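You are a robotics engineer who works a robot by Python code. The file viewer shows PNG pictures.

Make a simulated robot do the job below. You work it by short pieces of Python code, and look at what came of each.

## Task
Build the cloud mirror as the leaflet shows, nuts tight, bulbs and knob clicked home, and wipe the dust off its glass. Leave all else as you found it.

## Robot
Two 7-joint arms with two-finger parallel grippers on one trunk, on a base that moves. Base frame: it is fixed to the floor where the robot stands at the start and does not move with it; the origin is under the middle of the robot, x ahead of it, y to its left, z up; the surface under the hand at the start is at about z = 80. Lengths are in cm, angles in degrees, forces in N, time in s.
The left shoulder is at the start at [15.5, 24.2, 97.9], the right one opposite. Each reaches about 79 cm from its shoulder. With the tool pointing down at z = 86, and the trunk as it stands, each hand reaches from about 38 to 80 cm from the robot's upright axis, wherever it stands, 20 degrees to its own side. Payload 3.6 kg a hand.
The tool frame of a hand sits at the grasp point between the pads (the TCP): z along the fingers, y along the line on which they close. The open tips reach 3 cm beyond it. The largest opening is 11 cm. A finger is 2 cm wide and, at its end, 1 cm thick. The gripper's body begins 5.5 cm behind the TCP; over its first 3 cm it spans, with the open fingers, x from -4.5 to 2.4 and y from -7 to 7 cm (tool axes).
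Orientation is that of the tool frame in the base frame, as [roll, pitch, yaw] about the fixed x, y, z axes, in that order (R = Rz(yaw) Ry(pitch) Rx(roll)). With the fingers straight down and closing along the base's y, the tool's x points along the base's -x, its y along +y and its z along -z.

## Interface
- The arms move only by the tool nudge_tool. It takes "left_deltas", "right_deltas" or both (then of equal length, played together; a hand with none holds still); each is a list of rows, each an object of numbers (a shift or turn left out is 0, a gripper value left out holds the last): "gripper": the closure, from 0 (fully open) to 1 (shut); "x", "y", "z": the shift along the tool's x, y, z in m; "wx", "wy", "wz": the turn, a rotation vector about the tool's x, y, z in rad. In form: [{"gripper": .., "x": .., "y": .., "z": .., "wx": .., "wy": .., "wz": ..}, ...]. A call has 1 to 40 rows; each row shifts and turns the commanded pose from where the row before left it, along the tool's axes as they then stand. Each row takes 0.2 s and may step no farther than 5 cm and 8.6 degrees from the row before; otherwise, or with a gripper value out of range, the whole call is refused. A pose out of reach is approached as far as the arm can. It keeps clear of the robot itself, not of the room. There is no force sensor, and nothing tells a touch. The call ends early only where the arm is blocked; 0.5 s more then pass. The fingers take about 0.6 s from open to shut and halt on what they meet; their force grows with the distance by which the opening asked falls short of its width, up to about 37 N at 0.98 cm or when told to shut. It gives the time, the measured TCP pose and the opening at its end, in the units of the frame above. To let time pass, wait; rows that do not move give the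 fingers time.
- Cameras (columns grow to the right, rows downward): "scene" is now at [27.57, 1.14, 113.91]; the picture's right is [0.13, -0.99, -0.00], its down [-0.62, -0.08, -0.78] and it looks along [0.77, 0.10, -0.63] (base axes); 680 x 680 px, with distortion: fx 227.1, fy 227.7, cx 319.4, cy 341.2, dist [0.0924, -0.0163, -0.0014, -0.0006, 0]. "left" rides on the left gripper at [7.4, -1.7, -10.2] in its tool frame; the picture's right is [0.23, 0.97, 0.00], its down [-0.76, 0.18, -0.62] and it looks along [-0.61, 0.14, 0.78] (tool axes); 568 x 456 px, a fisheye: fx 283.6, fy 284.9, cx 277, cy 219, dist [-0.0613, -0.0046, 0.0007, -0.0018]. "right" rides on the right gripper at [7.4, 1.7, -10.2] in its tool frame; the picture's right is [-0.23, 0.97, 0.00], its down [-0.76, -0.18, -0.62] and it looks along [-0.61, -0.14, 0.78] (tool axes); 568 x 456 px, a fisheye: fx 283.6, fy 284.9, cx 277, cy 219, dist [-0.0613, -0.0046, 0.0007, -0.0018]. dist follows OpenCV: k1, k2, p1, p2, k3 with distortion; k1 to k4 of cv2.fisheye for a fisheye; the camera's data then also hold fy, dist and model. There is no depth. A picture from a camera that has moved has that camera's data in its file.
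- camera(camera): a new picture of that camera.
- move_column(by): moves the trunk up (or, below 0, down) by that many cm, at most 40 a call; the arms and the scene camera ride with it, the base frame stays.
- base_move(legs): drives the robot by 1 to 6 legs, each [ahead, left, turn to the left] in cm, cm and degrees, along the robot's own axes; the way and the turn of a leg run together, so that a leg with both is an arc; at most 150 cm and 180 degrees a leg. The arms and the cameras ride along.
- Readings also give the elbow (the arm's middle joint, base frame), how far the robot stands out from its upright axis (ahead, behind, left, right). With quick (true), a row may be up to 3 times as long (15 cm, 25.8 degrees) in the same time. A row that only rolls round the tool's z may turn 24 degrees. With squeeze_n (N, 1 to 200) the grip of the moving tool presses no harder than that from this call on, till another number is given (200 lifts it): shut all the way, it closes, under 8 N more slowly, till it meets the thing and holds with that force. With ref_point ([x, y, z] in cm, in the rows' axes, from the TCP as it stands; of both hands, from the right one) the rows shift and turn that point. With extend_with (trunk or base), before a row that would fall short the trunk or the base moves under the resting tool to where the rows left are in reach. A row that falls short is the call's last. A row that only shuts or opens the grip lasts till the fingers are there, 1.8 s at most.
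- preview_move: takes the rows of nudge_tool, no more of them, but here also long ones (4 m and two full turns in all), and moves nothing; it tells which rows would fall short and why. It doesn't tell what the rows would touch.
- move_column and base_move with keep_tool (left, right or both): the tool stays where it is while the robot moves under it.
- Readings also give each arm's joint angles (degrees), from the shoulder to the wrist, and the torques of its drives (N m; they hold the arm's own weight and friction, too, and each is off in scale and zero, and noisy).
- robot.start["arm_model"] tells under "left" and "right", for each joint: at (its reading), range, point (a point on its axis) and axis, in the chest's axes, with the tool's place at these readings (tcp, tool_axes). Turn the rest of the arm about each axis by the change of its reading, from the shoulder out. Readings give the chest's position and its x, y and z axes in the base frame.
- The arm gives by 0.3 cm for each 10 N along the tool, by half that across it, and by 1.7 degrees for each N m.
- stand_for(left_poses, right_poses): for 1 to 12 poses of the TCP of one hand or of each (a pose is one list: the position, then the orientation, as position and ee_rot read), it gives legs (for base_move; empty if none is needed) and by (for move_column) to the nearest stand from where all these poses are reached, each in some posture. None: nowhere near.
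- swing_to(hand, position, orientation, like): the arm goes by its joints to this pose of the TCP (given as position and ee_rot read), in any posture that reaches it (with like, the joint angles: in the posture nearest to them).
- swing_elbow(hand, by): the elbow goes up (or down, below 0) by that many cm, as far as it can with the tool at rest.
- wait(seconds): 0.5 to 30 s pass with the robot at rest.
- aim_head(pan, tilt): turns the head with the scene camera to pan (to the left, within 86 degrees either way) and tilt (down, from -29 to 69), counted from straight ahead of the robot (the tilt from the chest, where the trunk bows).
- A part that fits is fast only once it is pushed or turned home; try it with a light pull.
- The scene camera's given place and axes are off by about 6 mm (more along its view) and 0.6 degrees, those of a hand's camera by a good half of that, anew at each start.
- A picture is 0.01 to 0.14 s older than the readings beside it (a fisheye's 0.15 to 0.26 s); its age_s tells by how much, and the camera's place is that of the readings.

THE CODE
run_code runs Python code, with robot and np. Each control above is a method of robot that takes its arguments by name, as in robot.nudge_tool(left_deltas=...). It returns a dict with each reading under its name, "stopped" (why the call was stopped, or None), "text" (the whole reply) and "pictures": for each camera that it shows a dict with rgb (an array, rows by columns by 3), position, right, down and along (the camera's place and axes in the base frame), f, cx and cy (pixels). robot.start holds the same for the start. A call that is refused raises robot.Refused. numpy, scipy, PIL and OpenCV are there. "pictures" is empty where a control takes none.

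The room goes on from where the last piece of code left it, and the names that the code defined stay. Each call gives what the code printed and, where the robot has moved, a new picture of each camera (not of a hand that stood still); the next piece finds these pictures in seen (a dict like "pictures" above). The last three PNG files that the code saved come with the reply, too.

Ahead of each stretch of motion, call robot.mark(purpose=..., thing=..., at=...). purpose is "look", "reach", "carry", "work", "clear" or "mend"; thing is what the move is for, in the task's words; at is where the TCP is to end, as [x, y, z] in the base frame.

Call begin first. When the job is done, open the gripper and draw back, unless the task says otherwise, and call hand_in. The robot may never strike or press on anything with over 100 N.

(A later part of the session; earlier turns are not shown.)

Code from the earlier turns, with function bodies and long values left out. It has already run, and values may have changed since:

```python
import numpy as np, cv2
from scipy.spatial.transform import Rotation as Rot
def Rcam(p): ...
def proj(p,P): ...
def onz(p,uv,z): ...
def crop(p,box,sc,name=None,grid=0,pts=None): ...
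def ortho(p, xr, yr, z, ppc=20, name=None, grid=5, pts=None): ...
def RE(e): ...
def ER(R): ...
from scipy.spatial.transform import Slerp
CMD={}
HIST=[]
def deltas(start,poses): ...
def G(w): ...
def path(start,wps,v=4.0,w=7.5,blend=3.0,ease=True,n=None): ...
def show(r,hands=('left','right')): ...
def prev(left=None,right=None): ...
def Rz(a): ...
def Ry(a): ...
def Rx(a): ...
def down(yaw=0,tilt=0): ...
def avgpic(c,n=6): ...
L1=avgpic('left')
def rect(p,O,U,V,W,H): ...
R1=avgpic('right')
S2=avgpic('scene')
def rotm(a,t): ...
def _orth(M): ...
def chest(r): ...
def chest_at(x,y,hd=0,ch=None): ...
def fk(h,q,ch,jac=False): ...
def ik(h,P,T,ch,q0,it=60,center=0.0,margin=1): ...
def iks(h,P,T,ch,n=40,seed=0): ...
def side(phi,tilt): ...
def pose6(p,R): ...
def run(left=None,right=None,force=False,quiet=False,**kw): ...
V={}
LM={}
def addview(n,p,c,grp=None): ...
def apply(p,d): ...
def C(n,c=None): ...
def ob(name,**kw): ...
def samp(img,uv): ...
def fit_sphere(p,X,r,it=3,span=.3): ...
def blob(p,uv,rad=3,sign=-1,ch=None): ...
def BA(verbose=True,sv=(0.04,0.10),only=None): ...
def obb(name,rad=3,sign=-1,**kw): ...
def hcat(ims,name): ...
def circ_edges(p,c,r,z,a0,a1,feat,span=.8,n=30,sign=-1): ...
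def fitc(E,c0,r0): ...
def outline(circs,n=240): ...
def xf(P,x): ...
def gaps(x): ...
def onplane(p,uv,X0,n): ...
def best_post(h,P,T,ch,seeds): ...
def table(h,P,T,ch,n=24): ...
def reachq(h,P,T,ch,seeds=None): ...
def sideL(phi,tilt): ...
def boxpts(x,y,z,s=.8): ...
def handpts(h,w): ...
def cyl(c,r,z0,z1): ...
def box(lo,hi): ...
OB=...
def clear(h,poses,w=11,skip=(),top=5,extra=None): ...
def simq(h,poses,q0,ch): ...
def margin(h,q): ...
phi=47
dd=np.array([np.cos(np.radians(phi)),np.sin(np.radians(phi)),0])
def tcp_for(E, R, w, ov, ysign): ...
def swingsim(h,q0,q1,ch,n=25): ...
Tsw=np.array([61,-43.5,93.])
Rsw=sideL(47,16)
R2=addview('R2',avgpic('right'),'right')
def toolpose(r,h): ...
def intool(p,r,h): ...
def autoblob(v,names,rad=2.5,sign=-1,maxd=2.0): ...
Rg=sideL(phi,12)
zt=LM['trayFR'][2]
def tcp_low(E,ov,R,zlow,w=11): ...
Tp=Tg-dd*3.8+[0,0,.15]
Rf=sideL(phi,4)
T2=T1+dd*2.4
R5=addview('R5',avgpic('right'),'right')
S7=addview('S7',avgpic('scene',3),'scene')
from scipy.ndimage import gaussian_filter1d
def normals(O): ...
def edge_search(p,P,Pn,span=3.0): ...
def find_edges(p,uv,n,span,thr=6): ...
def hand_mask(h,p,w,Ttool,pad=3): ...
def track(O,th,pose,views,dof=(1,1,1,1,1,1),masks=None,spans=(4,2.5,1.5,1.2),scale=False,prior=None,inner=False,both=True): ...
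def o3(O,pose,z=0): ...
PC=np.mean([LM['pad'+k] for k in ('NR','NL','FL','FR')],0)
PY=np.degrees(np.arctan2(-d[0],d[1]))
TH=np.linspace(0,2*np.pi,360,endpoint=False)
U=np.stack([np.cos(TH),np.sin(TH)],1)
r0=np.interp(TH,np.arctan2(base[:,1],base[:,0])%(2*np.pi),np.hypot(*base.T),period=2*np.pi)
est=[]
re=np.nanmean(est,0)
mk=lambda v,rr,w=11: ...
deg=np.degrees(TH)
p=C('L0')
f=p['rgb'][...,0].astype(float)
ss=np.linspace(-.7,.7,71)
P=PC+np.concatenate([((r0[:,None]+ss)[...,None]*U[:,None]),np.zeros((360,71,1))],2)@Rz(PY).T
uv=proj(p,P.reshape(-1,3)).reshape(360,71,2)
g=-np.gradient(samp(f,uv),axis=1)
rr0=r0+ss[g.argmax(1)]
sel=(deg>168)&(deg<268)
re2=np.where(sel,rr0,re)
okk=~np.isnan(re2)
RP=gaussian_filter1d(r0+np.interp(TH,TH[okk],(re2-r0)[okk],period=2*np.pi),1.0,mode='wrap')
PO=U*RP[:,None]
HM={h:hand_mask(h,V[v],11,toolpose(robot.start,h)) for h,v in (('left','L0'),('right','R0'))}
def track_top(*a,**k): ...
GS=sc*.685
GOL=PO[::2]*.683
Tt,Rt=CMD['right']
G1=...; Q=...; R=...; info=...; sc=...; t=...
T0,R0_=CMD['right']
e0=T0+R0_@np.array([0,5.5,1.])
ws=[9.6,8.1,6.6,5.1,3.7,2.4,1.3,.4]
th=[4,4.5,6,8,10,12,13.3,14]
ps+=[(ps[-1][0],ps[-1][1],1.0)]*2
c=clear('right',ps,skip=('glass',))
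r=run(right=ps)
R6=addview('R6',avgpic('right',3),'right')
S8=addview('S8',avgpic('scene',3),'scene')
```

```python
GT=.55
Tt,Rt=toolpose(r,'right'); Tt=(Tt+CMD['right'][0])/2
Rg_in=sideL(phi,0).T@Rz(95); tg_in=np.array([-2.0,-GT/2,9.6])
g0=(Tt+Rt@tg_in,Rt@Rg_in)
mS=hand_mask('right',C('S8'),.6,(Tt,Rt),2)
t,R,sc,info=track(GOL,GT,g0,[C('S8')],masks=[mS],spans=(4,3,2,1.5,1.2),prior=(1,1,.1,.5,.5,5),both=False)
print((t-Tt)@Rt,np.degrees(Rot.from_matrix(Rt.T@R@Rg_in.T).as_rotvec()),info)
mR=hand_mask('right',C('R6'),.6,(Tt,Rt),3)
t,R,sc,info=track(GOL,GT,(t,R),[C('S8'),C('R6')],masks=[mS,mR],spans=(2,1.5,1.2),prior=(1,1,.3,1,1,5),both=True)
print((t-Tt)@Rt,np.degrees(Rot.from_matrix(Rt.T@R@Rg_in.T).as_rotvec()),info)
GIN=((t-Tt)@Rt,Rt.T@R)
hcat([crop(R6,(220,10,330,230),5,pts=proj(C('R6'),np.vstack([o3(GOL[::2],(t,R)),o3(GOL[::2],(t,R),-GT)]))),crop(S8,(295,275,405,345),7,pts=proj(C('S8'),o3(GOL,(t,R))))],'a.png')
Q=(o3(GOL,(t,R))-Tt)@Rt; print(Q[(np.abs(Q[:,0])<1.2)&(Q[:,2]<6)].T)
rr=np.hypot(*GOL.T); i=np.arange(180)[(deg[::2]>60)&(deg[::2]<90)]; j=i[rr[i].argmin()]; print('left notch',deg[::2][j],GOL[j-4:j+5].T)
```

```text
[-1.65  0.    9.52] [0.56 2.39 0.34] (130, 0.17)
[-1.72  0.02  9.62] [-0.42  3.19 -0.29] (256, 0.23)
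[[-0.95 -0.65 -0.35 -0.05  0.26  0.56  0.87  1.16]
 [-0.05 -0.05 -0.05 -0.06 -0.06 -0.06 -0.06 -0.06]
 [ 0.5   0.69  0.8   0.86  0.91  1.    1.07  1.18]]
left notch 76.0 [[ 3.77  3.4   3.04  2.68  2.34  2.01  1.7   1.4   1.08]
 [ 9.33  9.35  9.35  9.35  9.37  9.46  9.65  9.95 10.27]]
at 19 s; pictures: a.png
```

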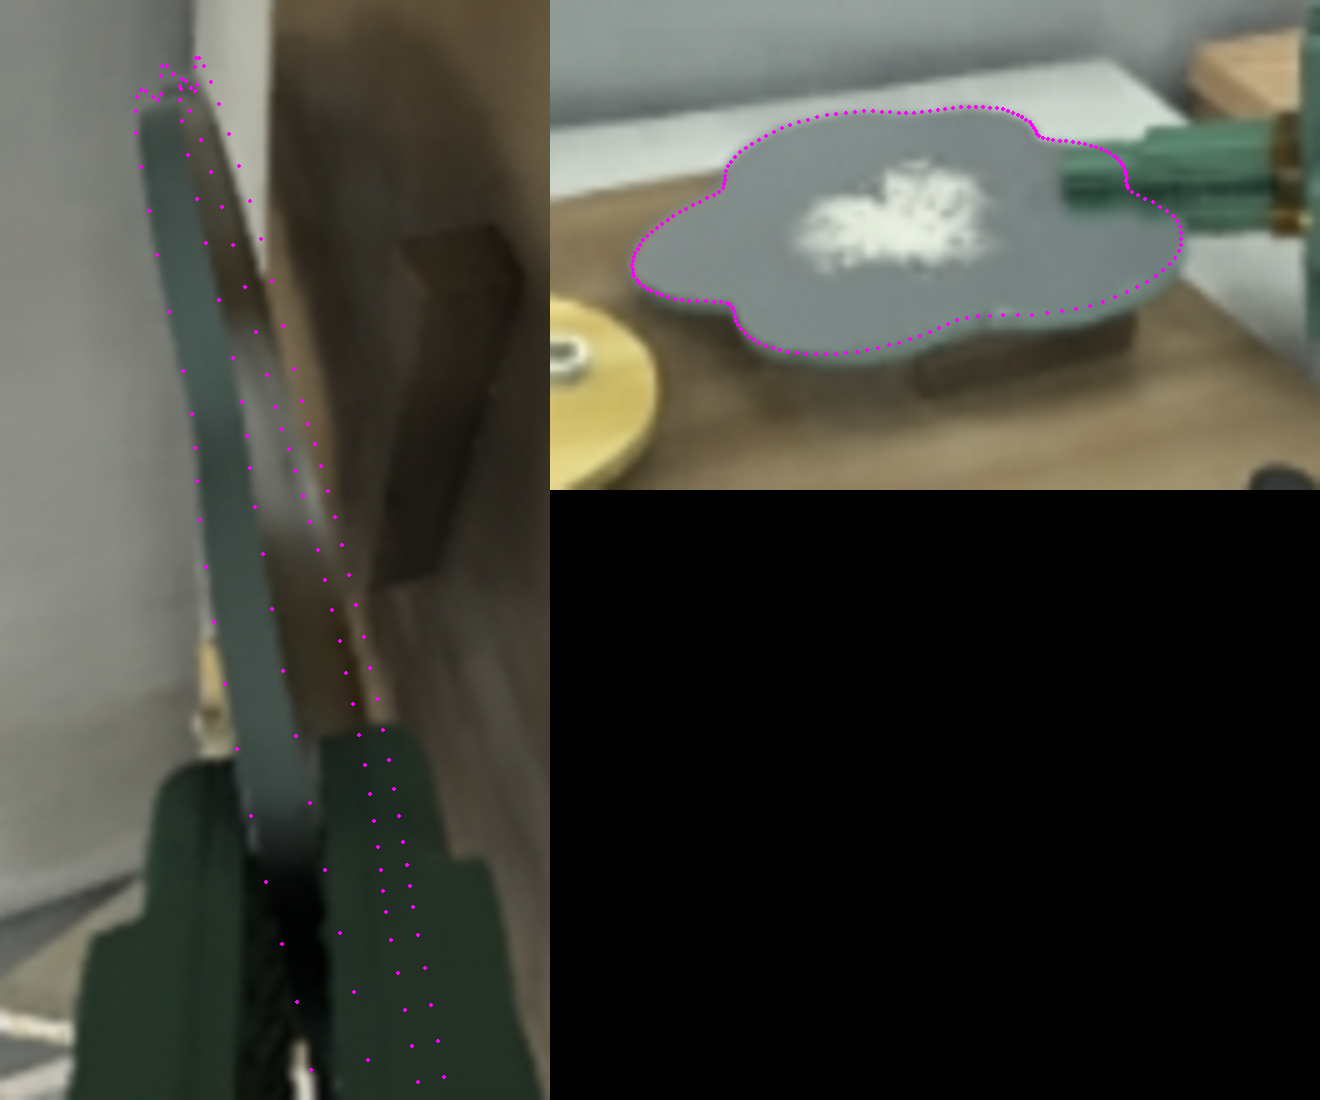

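```python
ch=chest(r); qR=r['right_joint angles']; qL=r['left_joint angles']
hL=-104.4; dL=np.array([np.cos(np.radians(hL)),np.sin(np.radians(hL)),0])
RLg=side(hL,0); ovL=2.3
tLg=np.array([2.4,9.37,-GT/2])-dL*(3-ovL)      # left TCP in the glass frame
def glass_from_R(T,R): return T+R@GIN[0],R@GIN[1]
def R_from_glass(g): R=g[1]@GIN[1].T; return g[0]-R@GIN[0],R
def L_from_glass(g): return g[0]+g[1]@tLg,g[1]@RLg
def gpose(c,a,tilt):
    yaw=a+45; b=a-29.5; return np.array(c,float),Rz(b)@Ry(tilt)@Rz(-b)@Rz(yaw)
for a in (45,55,65):
  for c in ([68,-8,96],[74,-8,96],[68,2,96],[74,2,96]):
    g=gpose(c,a,20); TR_,RR_=R_from_glass(g); TL_,RL_=L_from_glass(g)
    ps=path(CMD['right'],[(CMD['right'][0]+[0,0,6],CMD['right'][1]),(TR_,RR_)])
    sq=simq('right',ps,qR,ch); q=sq[-1][0]
    ql,e,pts=ik('left',TL_,RL_,ch,[110,20,-80,115,60,-85,-20],center=.2)
    print(a,c,'R',q,sq[-1][1],min(s[0][5] for s in sq),sq[-1][2],'| L',ql.round(0),round(e,2),pts[3].round(0))
```

```text
45 [68, -8, 96] R [ 165.   52. -143.  119.  -40.   -3.   76.] 0.0 -3.0 [ 30. -48. 112.] | L [ 117.   12.  -81.  118.   63. -114.   42.] 0.0 [ 47.  28. 101.]
45 [74, -8, 96] R [ 150.   50. -129.  104.  -33.    6.   60.] 0.0 6.0 [ 34. -47. 109.] | L [ 109.   11.  -74.  107.   53. -102.   24.] 0.0 [47. 28. 97.]
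45 [68, 2, 96] R [ 162.   34. -139.  119.   -9.  -19.   65.] 0.0 -19.0 [ 35. -40. 117.] | L [ 112.   31.  -75.  132.   62. -109.   33.] 0.0 [44. 38. 98.]
45 [74, 2, 96] R [ 152.   33. -133.  104.  -13.   -9.   60.] 0.0 -9.0 [ 38. -39. 114.] | L [105.  29. -69. 120.  55. -97.  17.] 0.0 [44. 37. 95.]
55 [68, -8, 96] R [ 141.   60. -115.  108.  -40.   21.   51.] 0.0 21.0 [ 32. -50. 105.] | L [ 129.    4.  -91.  111.   76. -122.   61.] 0.0 [ 46.  23. 106.]
55 [74, -8, 96] R [ 135.   52. -110.   92.  -31.   27.   38.] 0.0 27.0 [ 36. -47. 105.] | L [ 116.    4.  -81.  101.   60. -115.   41.] 0.0 [ 47.  23. 100.]
55 [68, 2, 96] R [ 149.   43. -125.  110.  -29.    1.   60.] 0.0 1.0 [ 36. -44. 111.] | L [ 125.   23.  -88.  127.   73. -122.   56.] 0.0 [ 45.  33. 104.]
55 [74, 2, 96] R [ 139.   39. -116.   94.  -27.   12.   49.] 0.0 12.0 [ 39. -42. 108.] | L [ 112.   22.  -77.  116.   60. -113.   36.] 0.0 [46. 33. 98.]
65 [68, -8, 96] R [ 131.   57. -105.   96.  -32.   40.   28.] 0.0 40.0 [ 34. -49. 103.] | L [ 137.   -6.  -97.  101.   89. -128.   74.] 0.0 [ 44.  18. 110.]
65 [74, -8, 96] R [ 128.   48. -103.   77.  -29.   48.   19.] 0.0 45.0 [ 38. -45. 103.] | L [ 123.   -4.  -88.   91.   71. -124.   55.] 0.0 [ 46.  19. 103.]
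65 [68, 2, 96] R [ 134.   45. -108.   99.  -31.   23.   41.] 0.0 23.0 [ 38. -44. 106.] | L [ 138.   12.  -98.  120.   87. -128.   75.] 0.0 [ 44.  28. 111.]
65 [74, 2, 96] R [ 129.   37. -104.   81.  -28.   33.   30.] 0.0 33.0 [ 41. -41. 104.] | L [ 123.   14.  -88.  110.   72. -124.   55.] 0.0 [ 46.  29. 103.]
at 19 s; pictures: none, as the robot has not moved
```

```python
g=gpose([73,-3,96],62,20); TR_,RR_=R_from_glass(g); TL_,RL_=L_from_glass(g)
TLp=TL_-RL_[:,2]*7
N=16
pr=path(CMD['right'],[(CMD['right'][0]+[0,.5,7.5],CMD['right'][1]),(TR_,RR_)],n=N,blend=4)
pl=path(CMD['left']+[0.0],[(TLp+[-2,14,2],Slerp([0,1],Rot.from_matrix([CMD['left'][1],RL_]))(.7).as_matrix(),G(6)),(TLp,RL_,G(3.6))],n=N,blend=6)
held=o3(GOL[::4],GIN,-GT)
OB.pop('glass',None); OB['frame']=box([60,-18,80],[87,17.5,83.8])
print(clear('right',pr[1:],w=.6,extra=held)); print(clear('left',pl)); print(prev(pl,pr))
print(simq('left',pl,qL,ch)[-1]); print(max(np.linalg.norm(a[0]-b[0]) for a,b in zip(pr,pr[1:])), max(np.degrees(Rot.from_matrix(a[1].T@b[1]).magnitude()) for a,b in zip(pl,pl[1:])))
```

```text
[(('held', 'frame'), (2.53, 0)), (('body', 'tray'), (3.81, 0)), (('held', 'tray'), (3.82, 0)), (('body', 'table'), (4.16, 0)), (('held', 'table'), (4.17, 0))]
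[(('body', 'bulb2'), (10.52, 15)), (('body', 'bulb3'), (11.21, 15)), (('tip', 'bulb0'), (12.15, 8)), (('finger', 'bulb2'), (12.25, 14)), (('tip', 'bulb1'), (12.35, 11))]
every row is in reach
(array([ 139.,    6.,  -94.,  116.,   91., -129.,   74.]), np.float64(0.0), array([ 44.,  24., 111.]))
2.256556958402588 6.633166666573533
at 19 s; pictures: scene
```

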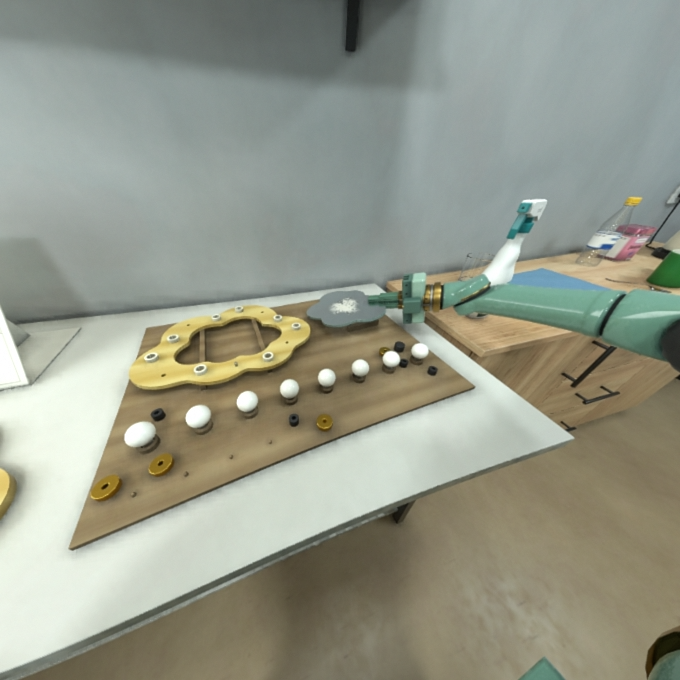

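```python
robot.mark(purpose='carry',thing='glass',at=TR_.tolist())
r=run(left=pl,right=pr)
L3=addview('L3',avgpic('left',3),'left'); R7=addview('R7',avgpic('right',3),'right'); S9=addview('S9',avgpic('scene',3),'scene')
TrR=toolpose(r,'right'); TlL=toolpose(r,'left')
gg=glass_from_R(*TrR)
crop(L3,(150,0,420,290),3.6,'a.png',pts=proj(C('L3'),np.vstack([o3(GOL,gg),o3(GOL,gg,-GT)])))
crop(R7,(200,0,420,290),3.6,'b.png',pts=proj(C('R7'),np.vstack([o3(GOL[::2],gg),o3(GOL[::2],gg,-GT)])))
```

```text
t 23.2 stopped None
left [56.38, -3.3, 100.69] [107.5, 9.8, 94.1] w 3.58 q [139.7, 5.5, -94.6, 115.9, 91.0, -128.2, 73.9] cmd-meas [-0.05 -0.06  0.2 ] [-0.  0.  0.]
right [70.5, -12.06, 98.47] [-107.0, 10.0, -29.5] w 0.57 q [136.6, 44.6, -114.8, 88.0, -15.8, 30.5, 22.9] cmd-meas [-0.11 -0.02  0.04] [-0.1  0.1  0.1]
at 23 s; pictures: scene, right, left, a.png, b.png
```

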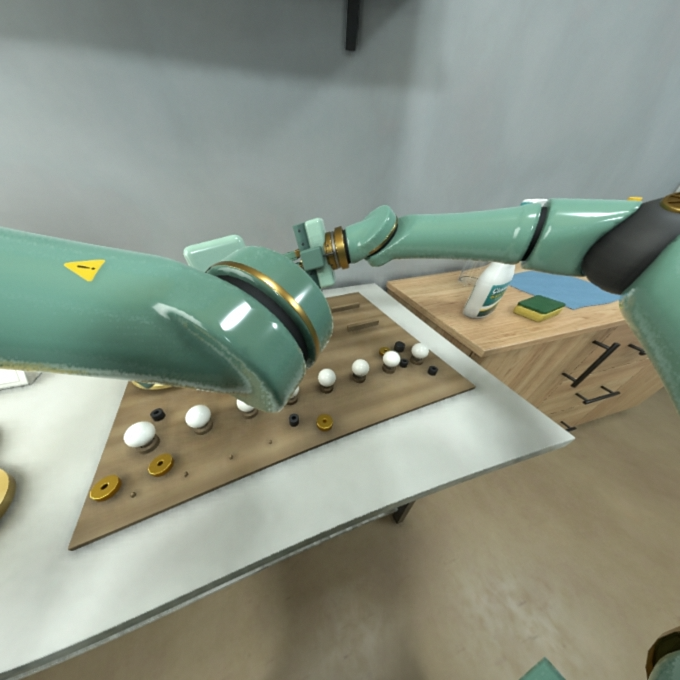

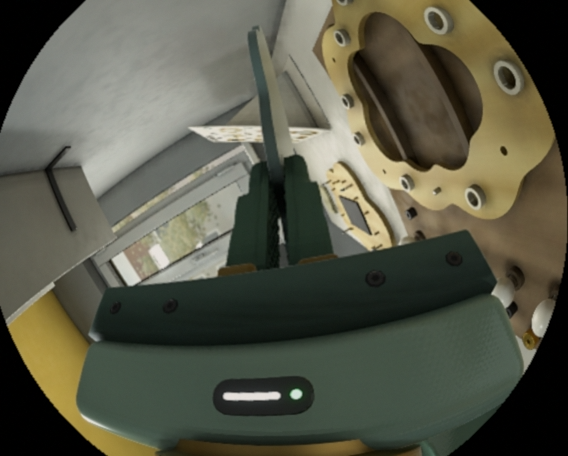

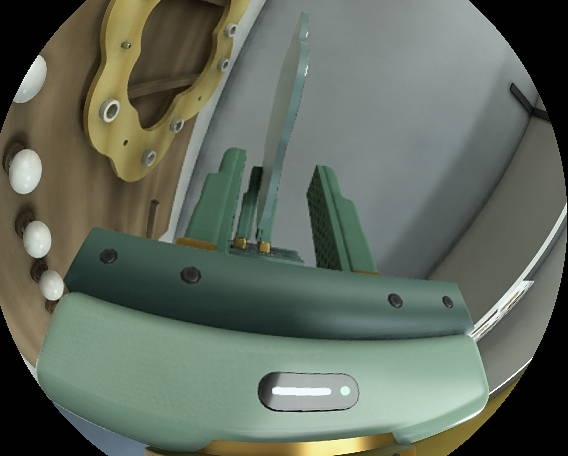

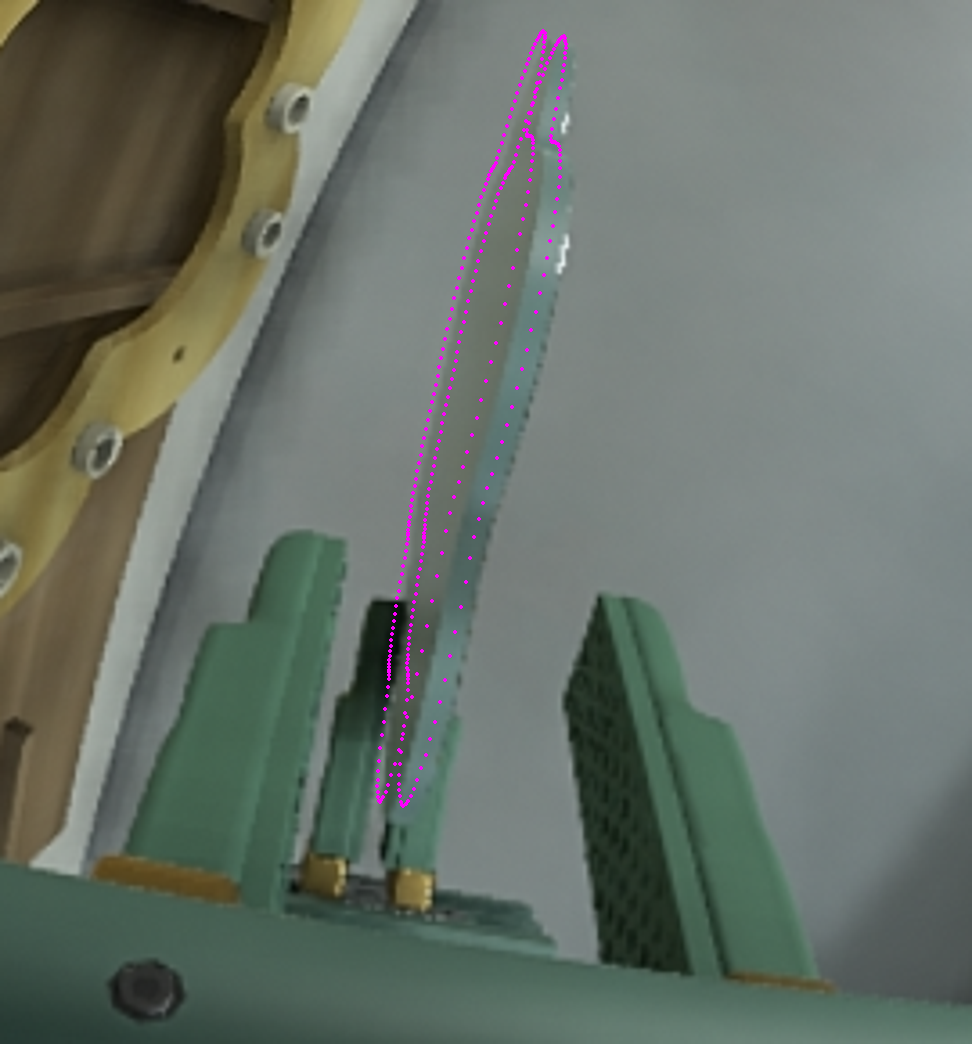

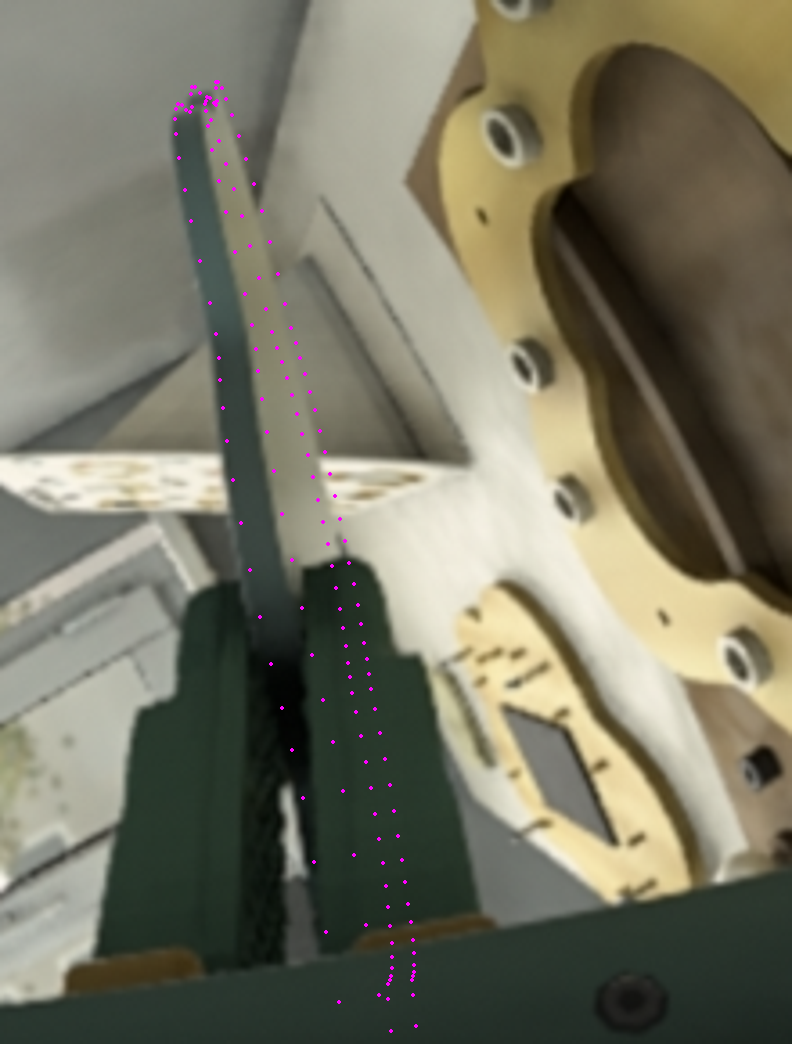

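```python
lib7 = r'''
def ring(p,X,r,sign=1,span=.25,n=48,free_r=True,ch=None,arc=None,axis=None,it=3):
    """fit a level circle (centre X, radius r) to an edge; sign=+1: brighter outside. Gives 3D centre on the same z, radius, quality"""
    img=p['rgb'].astype(float); img=img.mean(2) if ch is None else ch(img); X=np.array(X,float)
    t=np.radians(np.linspace(*(arc or (0,360)),n,endpoint=arc is not None)); Uu=np.stack([np.cos(t),np.sin(t),0*t],1)
    B=np.eye(3) if axis is None else axis
    for k in range(it):
        sp=span*(1.5 if k==0 else 1); s=np.linspace(-sp,sp,41); P=X+((r+s)[None,:,None]*Uu[:,None])@B.T
        v=samp(img,proj(p,P.reshape(-1,3)).reshape(n,41,2)); g=sign*np.gradient(v,axis=1); i=g.argmax(1); ok=(i>0)&(i<40)&(g.max(1)>.15*np.median(g.max(1)))
        i=np.clip(i,1,39); kk=np.arange(n); a,b,c=g[kk,i-1],g[kk,i],g[kk,i+1]; d=s[i]+(s[1]-s[0])*np.clip(.5*(a-c)/(a-2*b+c-1e-9),-.5,.5)
        A=np.c_[Uu[:,:2],np.ones(n)*free_r][ok]; w=np.ones(ok.sum())
        for j in range(6):
            x=np.linalg.lstsq(A*w[:,None],d[ok]*w,rcond=None)[0]; e=A@x-d[ok]; w=1/np.sqrt(1+(e/max(.012,1.5*np.median(np.abs(e))))**2)
        X=X+B@np.r_[x[:2],0]; r+=x[2]*free_r
    return X,r,(int(ok.sum()),round(float(np.median(np.abs(e))),3))
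def inview(p,X,h=None,mask=None,m=6):
    u=proj(p,X)[0]; H,W=p['rgb'].shape[:2]
    if (np.array(X)-p['position'])@np.array(p['along'])<=0 or not(m<u[0]<W-m and m<u[1]<H-m): return False
    if p['model']=='fisheye' and np.hypot(u[0]-p['cx'],u[1]-p['cy'])>287-m: return False
    return mask is None or mask[int(round(u[1])),int(round(u[0]))]==0
'''
open('lib7.py','w').write(lib7); exec(lib7)
for v,ks in (('R7',['R','NR','NL','RT','TR','TL','LT','L']),('L3',['NR','R','RT','TR','TL','NL'])):
    for k in ks:
        X=LM['sock'+k]
        if inview(C(v),X,m=10):
            Xf,rr,q=ring(C(v),X,.62); print(v,k,Xf-X,round(rr,3),q,proj(C(v),Xf)[0])
            if q[1]<.03 and abs(rr-.62)<.12: ob('sock'+k,**{v:proj(C(v),Xf)[0]})
autoblob('R7',['holeNR','holeFL','holeNL'],rad=4,maxd=3); autoblob('L3',['holeNR','holeFR'],rad=3.5,maxd=3)
for i in (3,4,5): 
    uv,a,n,sd=fit_sphere(C('L3'),LM['bulb%d'%i],1.55); print(i,uv,uv-proj(C('L3'),LM['bulb%d'%i]),n,sd)
    if sd<.3 and n>50: ob('bulb%d'%i,L3=uv)
BA(only=['bulb0','bulb7','tray','holeNR','sb','st','nut3','sockR'])
```

```text
R7 R [ 0.26 -0.09  0.  ] 0.696 (48, 0.007) [506.33  77.25]
R7 NR [ 0.31 -0.06  0.  ] 0.681 (48, 0.007) [472.28 198.68]
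R7 NL [ 0.21 -0.04  0.  ] 0.603 (48, 0.022) [404.14 184.05]
R7 RT [ 0.21 -0.14  0.  ] 0.693 (48, 0.008) [435.1   20.16]
R7 TL [ 0.28 -0.06  0.  ] 0.66 (48, 0.027) [338.64  37.9 ]
R7 LT [ 0.22 -0.08  0.  ] 0.583 (48, 0.033) [344.76 102.03]
R7 L [ 0.35 -0.    0.  ] 0.62 (48, 0.035) [355.99 139.68]
L3 NR [ 0.32 -0.21  0.  ] 0.707 (48, 0.011) [111.49 110.92]
L3 R [ 0.17 -0.04  0.  ] 0.339 (42, 0.025) [149.94 156.91]
L3 RT [ 0.28 -0.43  0.  ] 0.664 (48, 0.039) [178.12 125.79]
L3 TR [ 0.4  -0.23  0.  ] 0.633 (46, 0.04) [225.08  64.74]
L3 TL [ 0.39 -0.21  0.  ] 0.696 (47, 0.033) [232.51  30.11]
holeNR [503.36 154.57] [ 0.6  -3.44] False
holeFL [333.97  62.1 ] [-0.41 -2.4 ] True
holeNL [384.2  173.11] [-0.26 -1.94] True
holeNR [124.05 141.35] [1.13 0.51] True
holeFR [198.93  96.46] [0.14 1.7 ] True
3 [ 24.52 171.02] [[1.7  0.64]] 67 0.13624976122705307
4 [ 36.48 238.96] [[1.4  0.29]] 68 0.14090151088204766
5 [ 50.91 284.81] [[1.25 0.32]] 65 0.1413906751579746
scene [ 0.06 -0.05 -0.68  0.36  0.19 -0.56] +- [0.06 0.07 0.06 0.09 0.08 0.07]
left [-0.06  0.23  0.02 -0.22  0.09  0.17] +- [0.06 0.07 0.06 0.1  0.09 0.08]
right [-0.25  0.02 -0.02 -0.34  0.18  0.23] +- [0.05 0.06 0.06 0.08 0.08 0.08]
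L0 20 rms 0.35 [-0.    0.02 -0.03 -0.03 -0.05 -0.01] [('sockNR', (np.float64(0.4), np.float64(1.6)))]
L1 1 rms 0.20 [ 0.01  0.01  0.02 -0.08  0.04 -0.  ] []
L2 23 rms 0.15 [-0.02 -0.01  0.04 -0.03  0.    0.01] []
L3 6 rms 0.21 [ 0.01 -0.02 -0.03  0.1   0.02  0.02] []
R0 10 rms 0.18 [-0.01  0.02 -0.01 -0.1  -0.1   0.  ] []
R1 23 rms 0.14 [-0.03 -0.03 -0.    0.05  0.05 -0.04] []
R2 7 rms 0.22 [ 0.   -0.03  0.    0.09  0.05  0.04] []
R7 7 rms 0.18 [ 0.02  0.04  0.01 -0.1   0.03  0.03] []
S0 16 rms 0.29 [ 0.   -0.01 -0.01  0.01 -0.    0.02] [('trayNL', (np.float64(-1.5), np.float64(-0.2)))]
S1 32 rms 0.32 [ 0.   -0.   -0.02 -0.01  0.02 -0.01] [('trayNL', (np.float64(-1.6), np.float64(-0.8)))]
S2 5 rms 0.06 [ 0.01  0.    0.01  0.   -0.   -0.01] []
S3 32 rms 0.24 [-0.    0.02  0.02  0.03 -0.   -0.03] [('tableFR', (np.float64(1.2), np.float64(-0.2)))]
S4 15 rms 0.11 [-0.   -0.01 -0.    0.    0.   -0.01] []
bulb0 [52.89 12.53 83.74] +- [0.05 0.05 0.05] 8
bulb7 [ 52.96 -36.45  83.75] +- [0.06 0.06 0.05] 4
holeNR [ 66.58 -11.69  83.03] +- [0.05 0.05 0.05] 8
sockRT [ 76.43 -12.03  83.74] +- [0.05 0.06 0.05] 5
sockR [ 71.33 -15.3   83.73] +- [0.05 0.05 0.05] 6
nut3 [ 57.1  -31.37  82.08] +- [0.05 0.06 0.05] 4
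trayNL [43.38 17.89 80.69] +- [0.06 0.06 0.1 ] 4
trayNR [ 43.52 -41.91  80.69] +- [0.08 0.13 0.11] 2
trayFR [ 87.54 -41.93  80.69] +- [0.24 0.12 0.11] 2
sbNR [46.38 32.89 81.55] +- [0.07 0.08 0.09] 2
sbNL [46.26 56.09 81.54] +- [0.09 0.1  0.09] 3
sbFR [61.5  34.66 81.54] +- [0.08 0.07 0.08] 3
sbFL [62.32 51.84 81.54] +- [0.11 0.1  0.09] 2
stNR [46.47 32.99 84.6 ] +- [0.06 0.06 0.07] 3
stNL [46.31 56.18 84.57] +- [0.09 0.1  0.08] 3
stFR [61.49 34.65 84.59] +- [0.08 0.07 0.08] 2
stFL [62.3  51.86 84.58] +- [0.11 0.09 0.08] 2
at 23 s; pictures: none, as the robot has not moved
```

```python
print(np.degrees(Rot.from_matrix(GIN[1]@Rg_in.T).as_rotvec()))
Tt,Rt=CMD['right'][0]*.5+TrR[0]*.5,TrR[1]
GIN=(np.array([-1.7,-.28,9.6]),Ry(2.8)@Rg_in)
gg=glass_from_R(Tt,Rt)
mL=hand_mask('left',C('L3'),3.6,TlL,2); mR=hand_mask('right',C('R7'),.6,TrR,3)
for GT_ in (.5,.6):
    t,R,sc,info=track(GOL,GT_,gg,[C('L3'),C('R7')],masks=[mL,mR],spans=(2,1.5,1.2,1.2),prior=(.25,.25,.3,1,1,1.5))
    print(GT_,(t-Tt)@Rt,np.degrees(Rot.from_matrix(Rt.T@R@Rg_in.T).as_rotvec()),info)
gg=(t,R)
hcat([crop(L3,(235,5,335,250),4.3,pts=proj(C('L3'),np.vstack([o3(GOL[::2],gg),o3(GOL[::2],gg,-GT_)]))),crop(R7,(230,10,330,230),4.8,pts=proj(C('R7'),np.vstack([o3(GOL[::2],gg),o3(GOL[::2],gg,-GT_)])))],'a.png')
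print(L_from_glass(gg)[0],TL_)
```

```text
[-0.42  3.19 -0.29]
0.5 [-1.97 -0.11  9.22] [-0.23  3.2  -0.05] (212, 0.33)
0.6 [-1.98 -0.18  9.26] [-0.36  3.16  0.06] (219, 0.3)
[62.78 -3.36 99.19] [63.02 -3.24 98.82]
at 23 s; pictures: a.png
```

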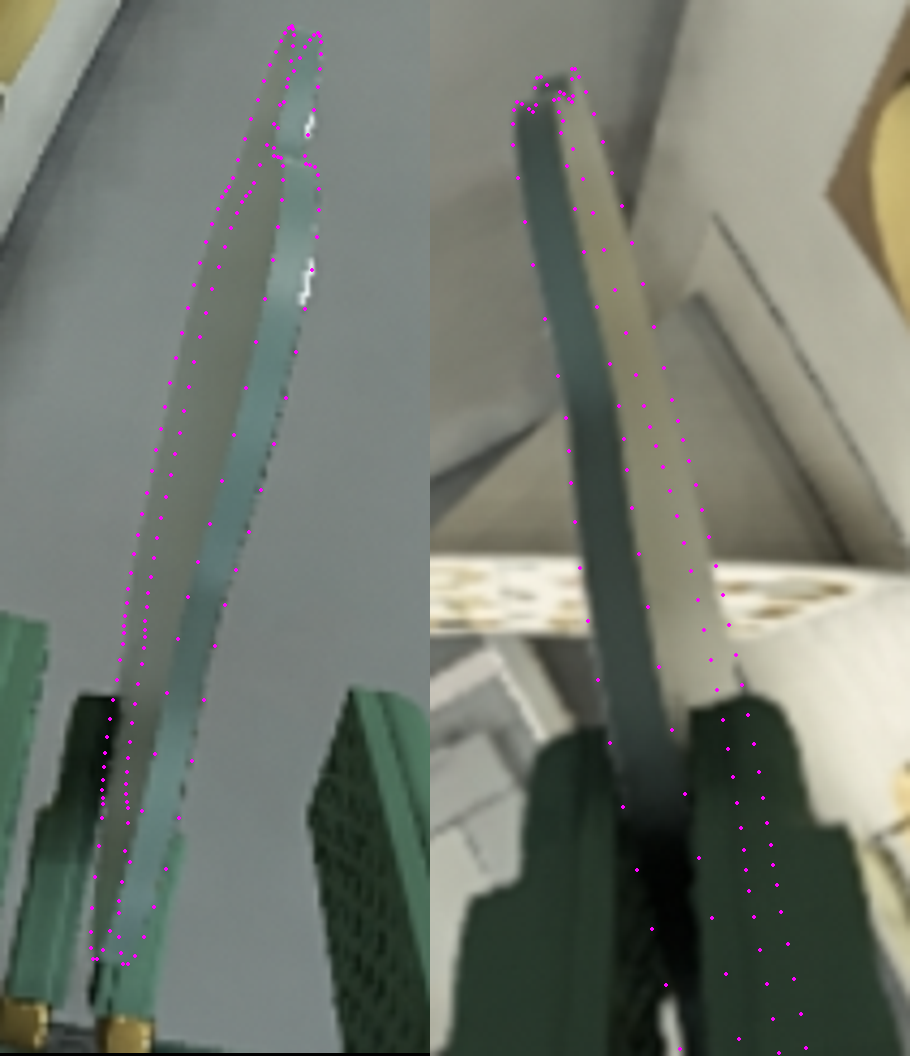

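```python
GT=.6; tLg[2]=-GT/2
cm={'R2':(Tsw,Rsw),'R3':(Tp,Rg),'R5':(T2,Rf),'R6':(np.array([70.37,-38.06,86.44]),sideL(phi,14)),'R7':(TR_,RR_),'L1':(np.array([61,49,102.]),down(0,52)),'L3':(TLp,RL_)}
for v,(T_,R_) in cm.items():
    p=V[v]; print(v,R_.T@(np.array(p['position'])-T_),np.degrees(Rot.from_matrix(R_.T@Rcam(p)).as_rotvec()))
for hh in HIST:
    c_=chest(hh); print([ (fk(h,hh[h+'_joint angles'],c_)[0]-np.array(hh[h+'_position'])).round(2).tolist() for h in('left','right')], hh['left_position'])
```

```text
R2 [  7.35   1.82 -10.2 ] [-27.21 -34.62  98.62]
R3 [  7.37   1.79 -10.09] [-27.35 -34.08  98.82]
R5 [  7.54   1.63 -10.1 ] [-27.54 -34.35  98.74]
R6 [ 7.42  1.8  -9.97] [-27.63 -34.23  98.72]
R7 [  7.56   1.8  -10.14] [-27.17 -34.55  98.89]
L1 [  7.58  -1.72 -10.02] [-32.24 -26.03  74.05]
L3 [  7.34  -1.9  -10.03] [-32.57 -25.92  73.83]
[[-0.15, -0.12, 0.01], [-0.15, -0.07, -0.02]] [61.07, 49.01, 101.85]
[[0.05, 0.06, 0.16], [0.01, 0.03, 0.07]] [53.3, 45.13, 101.13]
[[-0.18, 0.06, 0.11], [-0.24, -0.05, 0.11]] [53.34, 45.17, 101.1]
[[-0.17, 0.04, 0.07], [-0.21, 0.07, -0.01]] [53.29, 45.14, 101.1]
[[-0.17, 0.05, 0.1], [-0.11, -0.06, 0.06]] [53.34, 45.14, 101.09]
[[-0.1, 0.0, 0.08], [-0.01, -0.07, 0.01]] [53.36, 45.14, 101.08]
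[[-0.09, -0.06, 0.19], [-0.1, -0.05, 0.04]] [56.38, -3.3, 100.69]
at 23 s; pictures: none, as the robot has not moved
```

```python
TL2,RL2=L_from_glass(gg); TL2=TL2+[-.05,-.05,.17]
pl=path(CMD['left']+[G(3.6)],[(TL2,RL2,G(2.0))],v=2)
robot.mark(purpose='reach',thing='glass',at=TL2.tolist())
r=run(left=pl)
L4=addview('L4',avgpic('left',3),'left'); TlL=toolpose(r,'left')
crop(L4,(215,0,345,270),4,'a.png',grid=10,pts=proj(C('L4'),np.vstack([o3(GOL[::2],gg),o3(GOL[::2],gg,-GT)])))
```

```text
t 24.9 stopped None
left [62.79, -3.32, 99.25] [107.8, 9.5, 93.9] w 2.0 q [131.7, 7.3, -94.6, 106.0, 75.5, -116.9, 58.2] cmd-meas [-0.07 -0.09  0.09] [ 0.  -0.1  0.1]
at 25 s; pictures: scene, left, a.png
```

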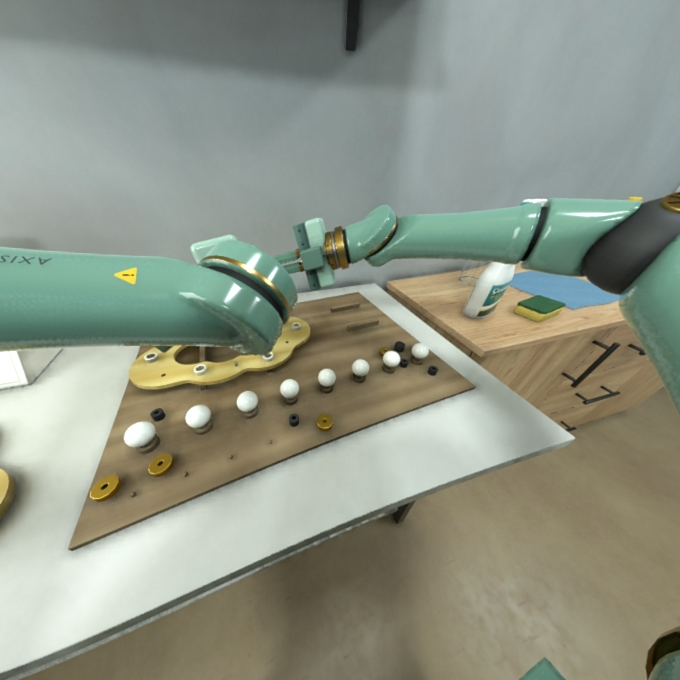

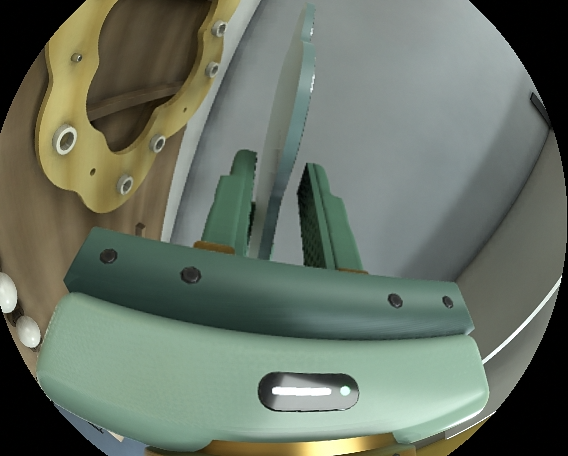

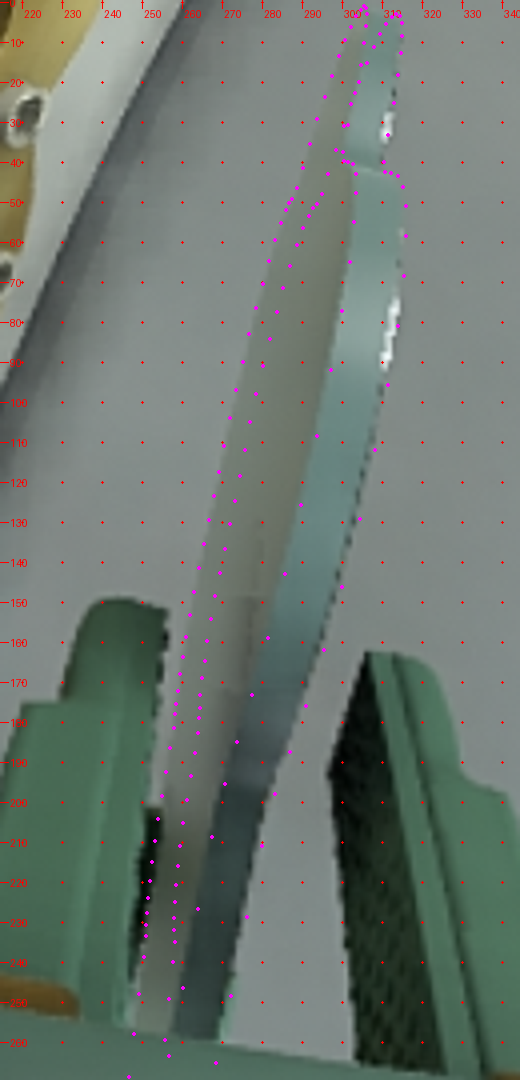

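```python
r=run(left=[(TL2,RL2,1.0)])
assert .45<r['left_grip_width']<.7
L5=addview('L5',avgpic('left',2),'left')
robot.mark(purpose='clear',thing='glass',at=(TR_-RR_[:,2]*7).tolist())
pr=[(TR_,RR_,G(1.6)),(TR_,RR_,G(3.0))]+path((TR_,RR_,G(3)),[(TR_-RR_[:,2]*7,RR_,G(4.5))],v=2.5)
r=run(right=pr); show(r,['left'])
L6=addview('L6',avgpic('left',3),'left'); R8=addview('R8',avgpic('right',3),'right'); TlL=toolpose(r,'left'); TrR=toolpose(r,'right')
hcat([crop(L5,(215,0,345,270),4,grid=10),crop(L6,(215,0,345,270),4,grid=10)],'a.png'); print(r['left_joint torques'])
```

```text
t 25.6 stopped None
left [62.74, -3.34, 99.25] [107.8, 9.4, 94.0] w 0.56 q [131.8, 7.1, -94.7, 106.0, 75.7, -117.2, 58.5] cmd-meas [-0.02 -0.07  0.09] [-0.1 -0.1 -0. ]
t 28.3 stopped None
right [67.63, -18.07, 100.61] [-107.2, 10.0, -29.2] w 4.47 q [142.8, 54.2, -117.6, 92.3, -20.2, 38.3, 22.8] cmd-meas [-0.21 -0.02 -0.07] [ 0.1 -0.  -0.2]
t 28.3 stopped None
left [62.83, -3.29, 99.14] [108.6, 9.5, 94.1] w 0.56 q [131.7, 7.3, -94.4, 105.9, 76.1, -116.8, 58.1] cmd-meas [-0.11 -0.12  0.2 ] [ 0.1 -0.9 -0. ]
[11.5, 2.17, 5.91, -1.26, -1.15, -0.9, -0.07]
at 28 s; pictures: scene, right, left, a.png
```

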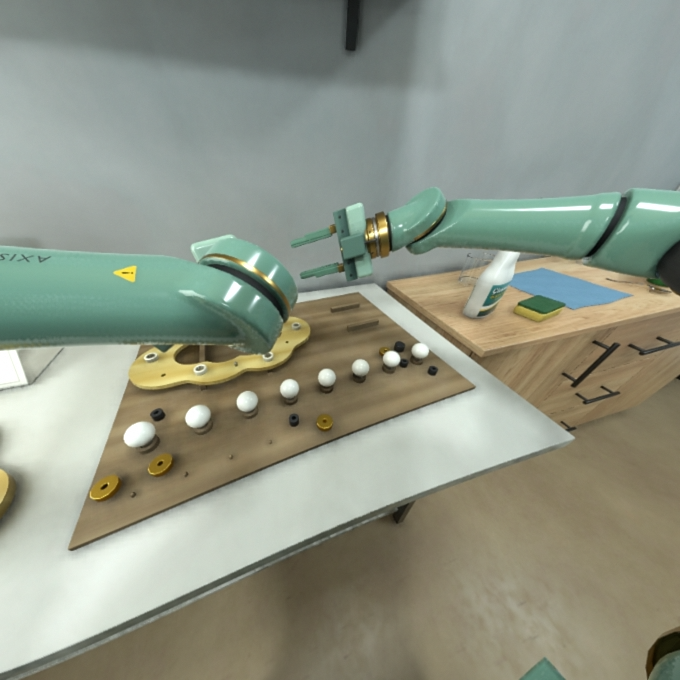

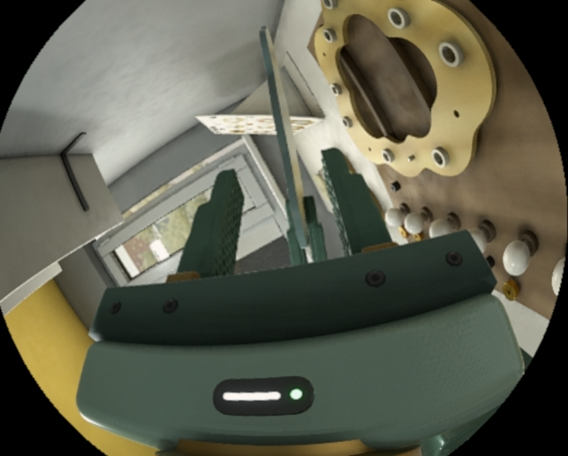

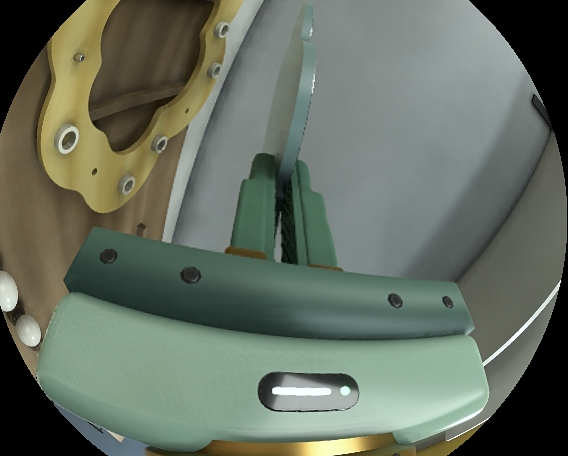

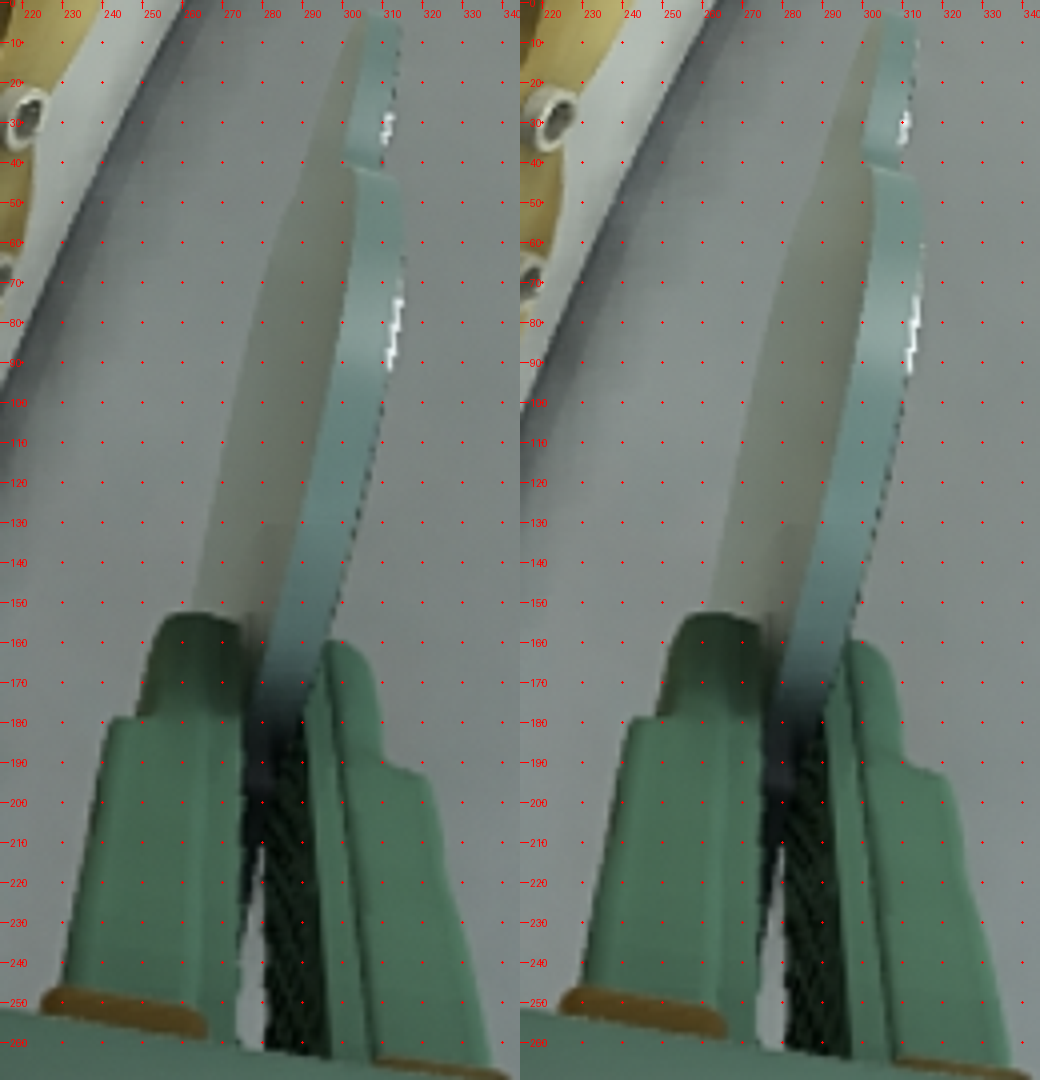

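```python
hcat([crop(S2,(0,150,240,320),3.2,grid=20),crop(L1,(430,170,568,300),4,grid=10)],'a.png')
hcat([crop(R7,(150,130,270,290),5,grid=10),crop(R2,(170,180,290,290),5,grid=10)],'b.png')
```

```text
at 28 s; pictures: a.png, b.png
```

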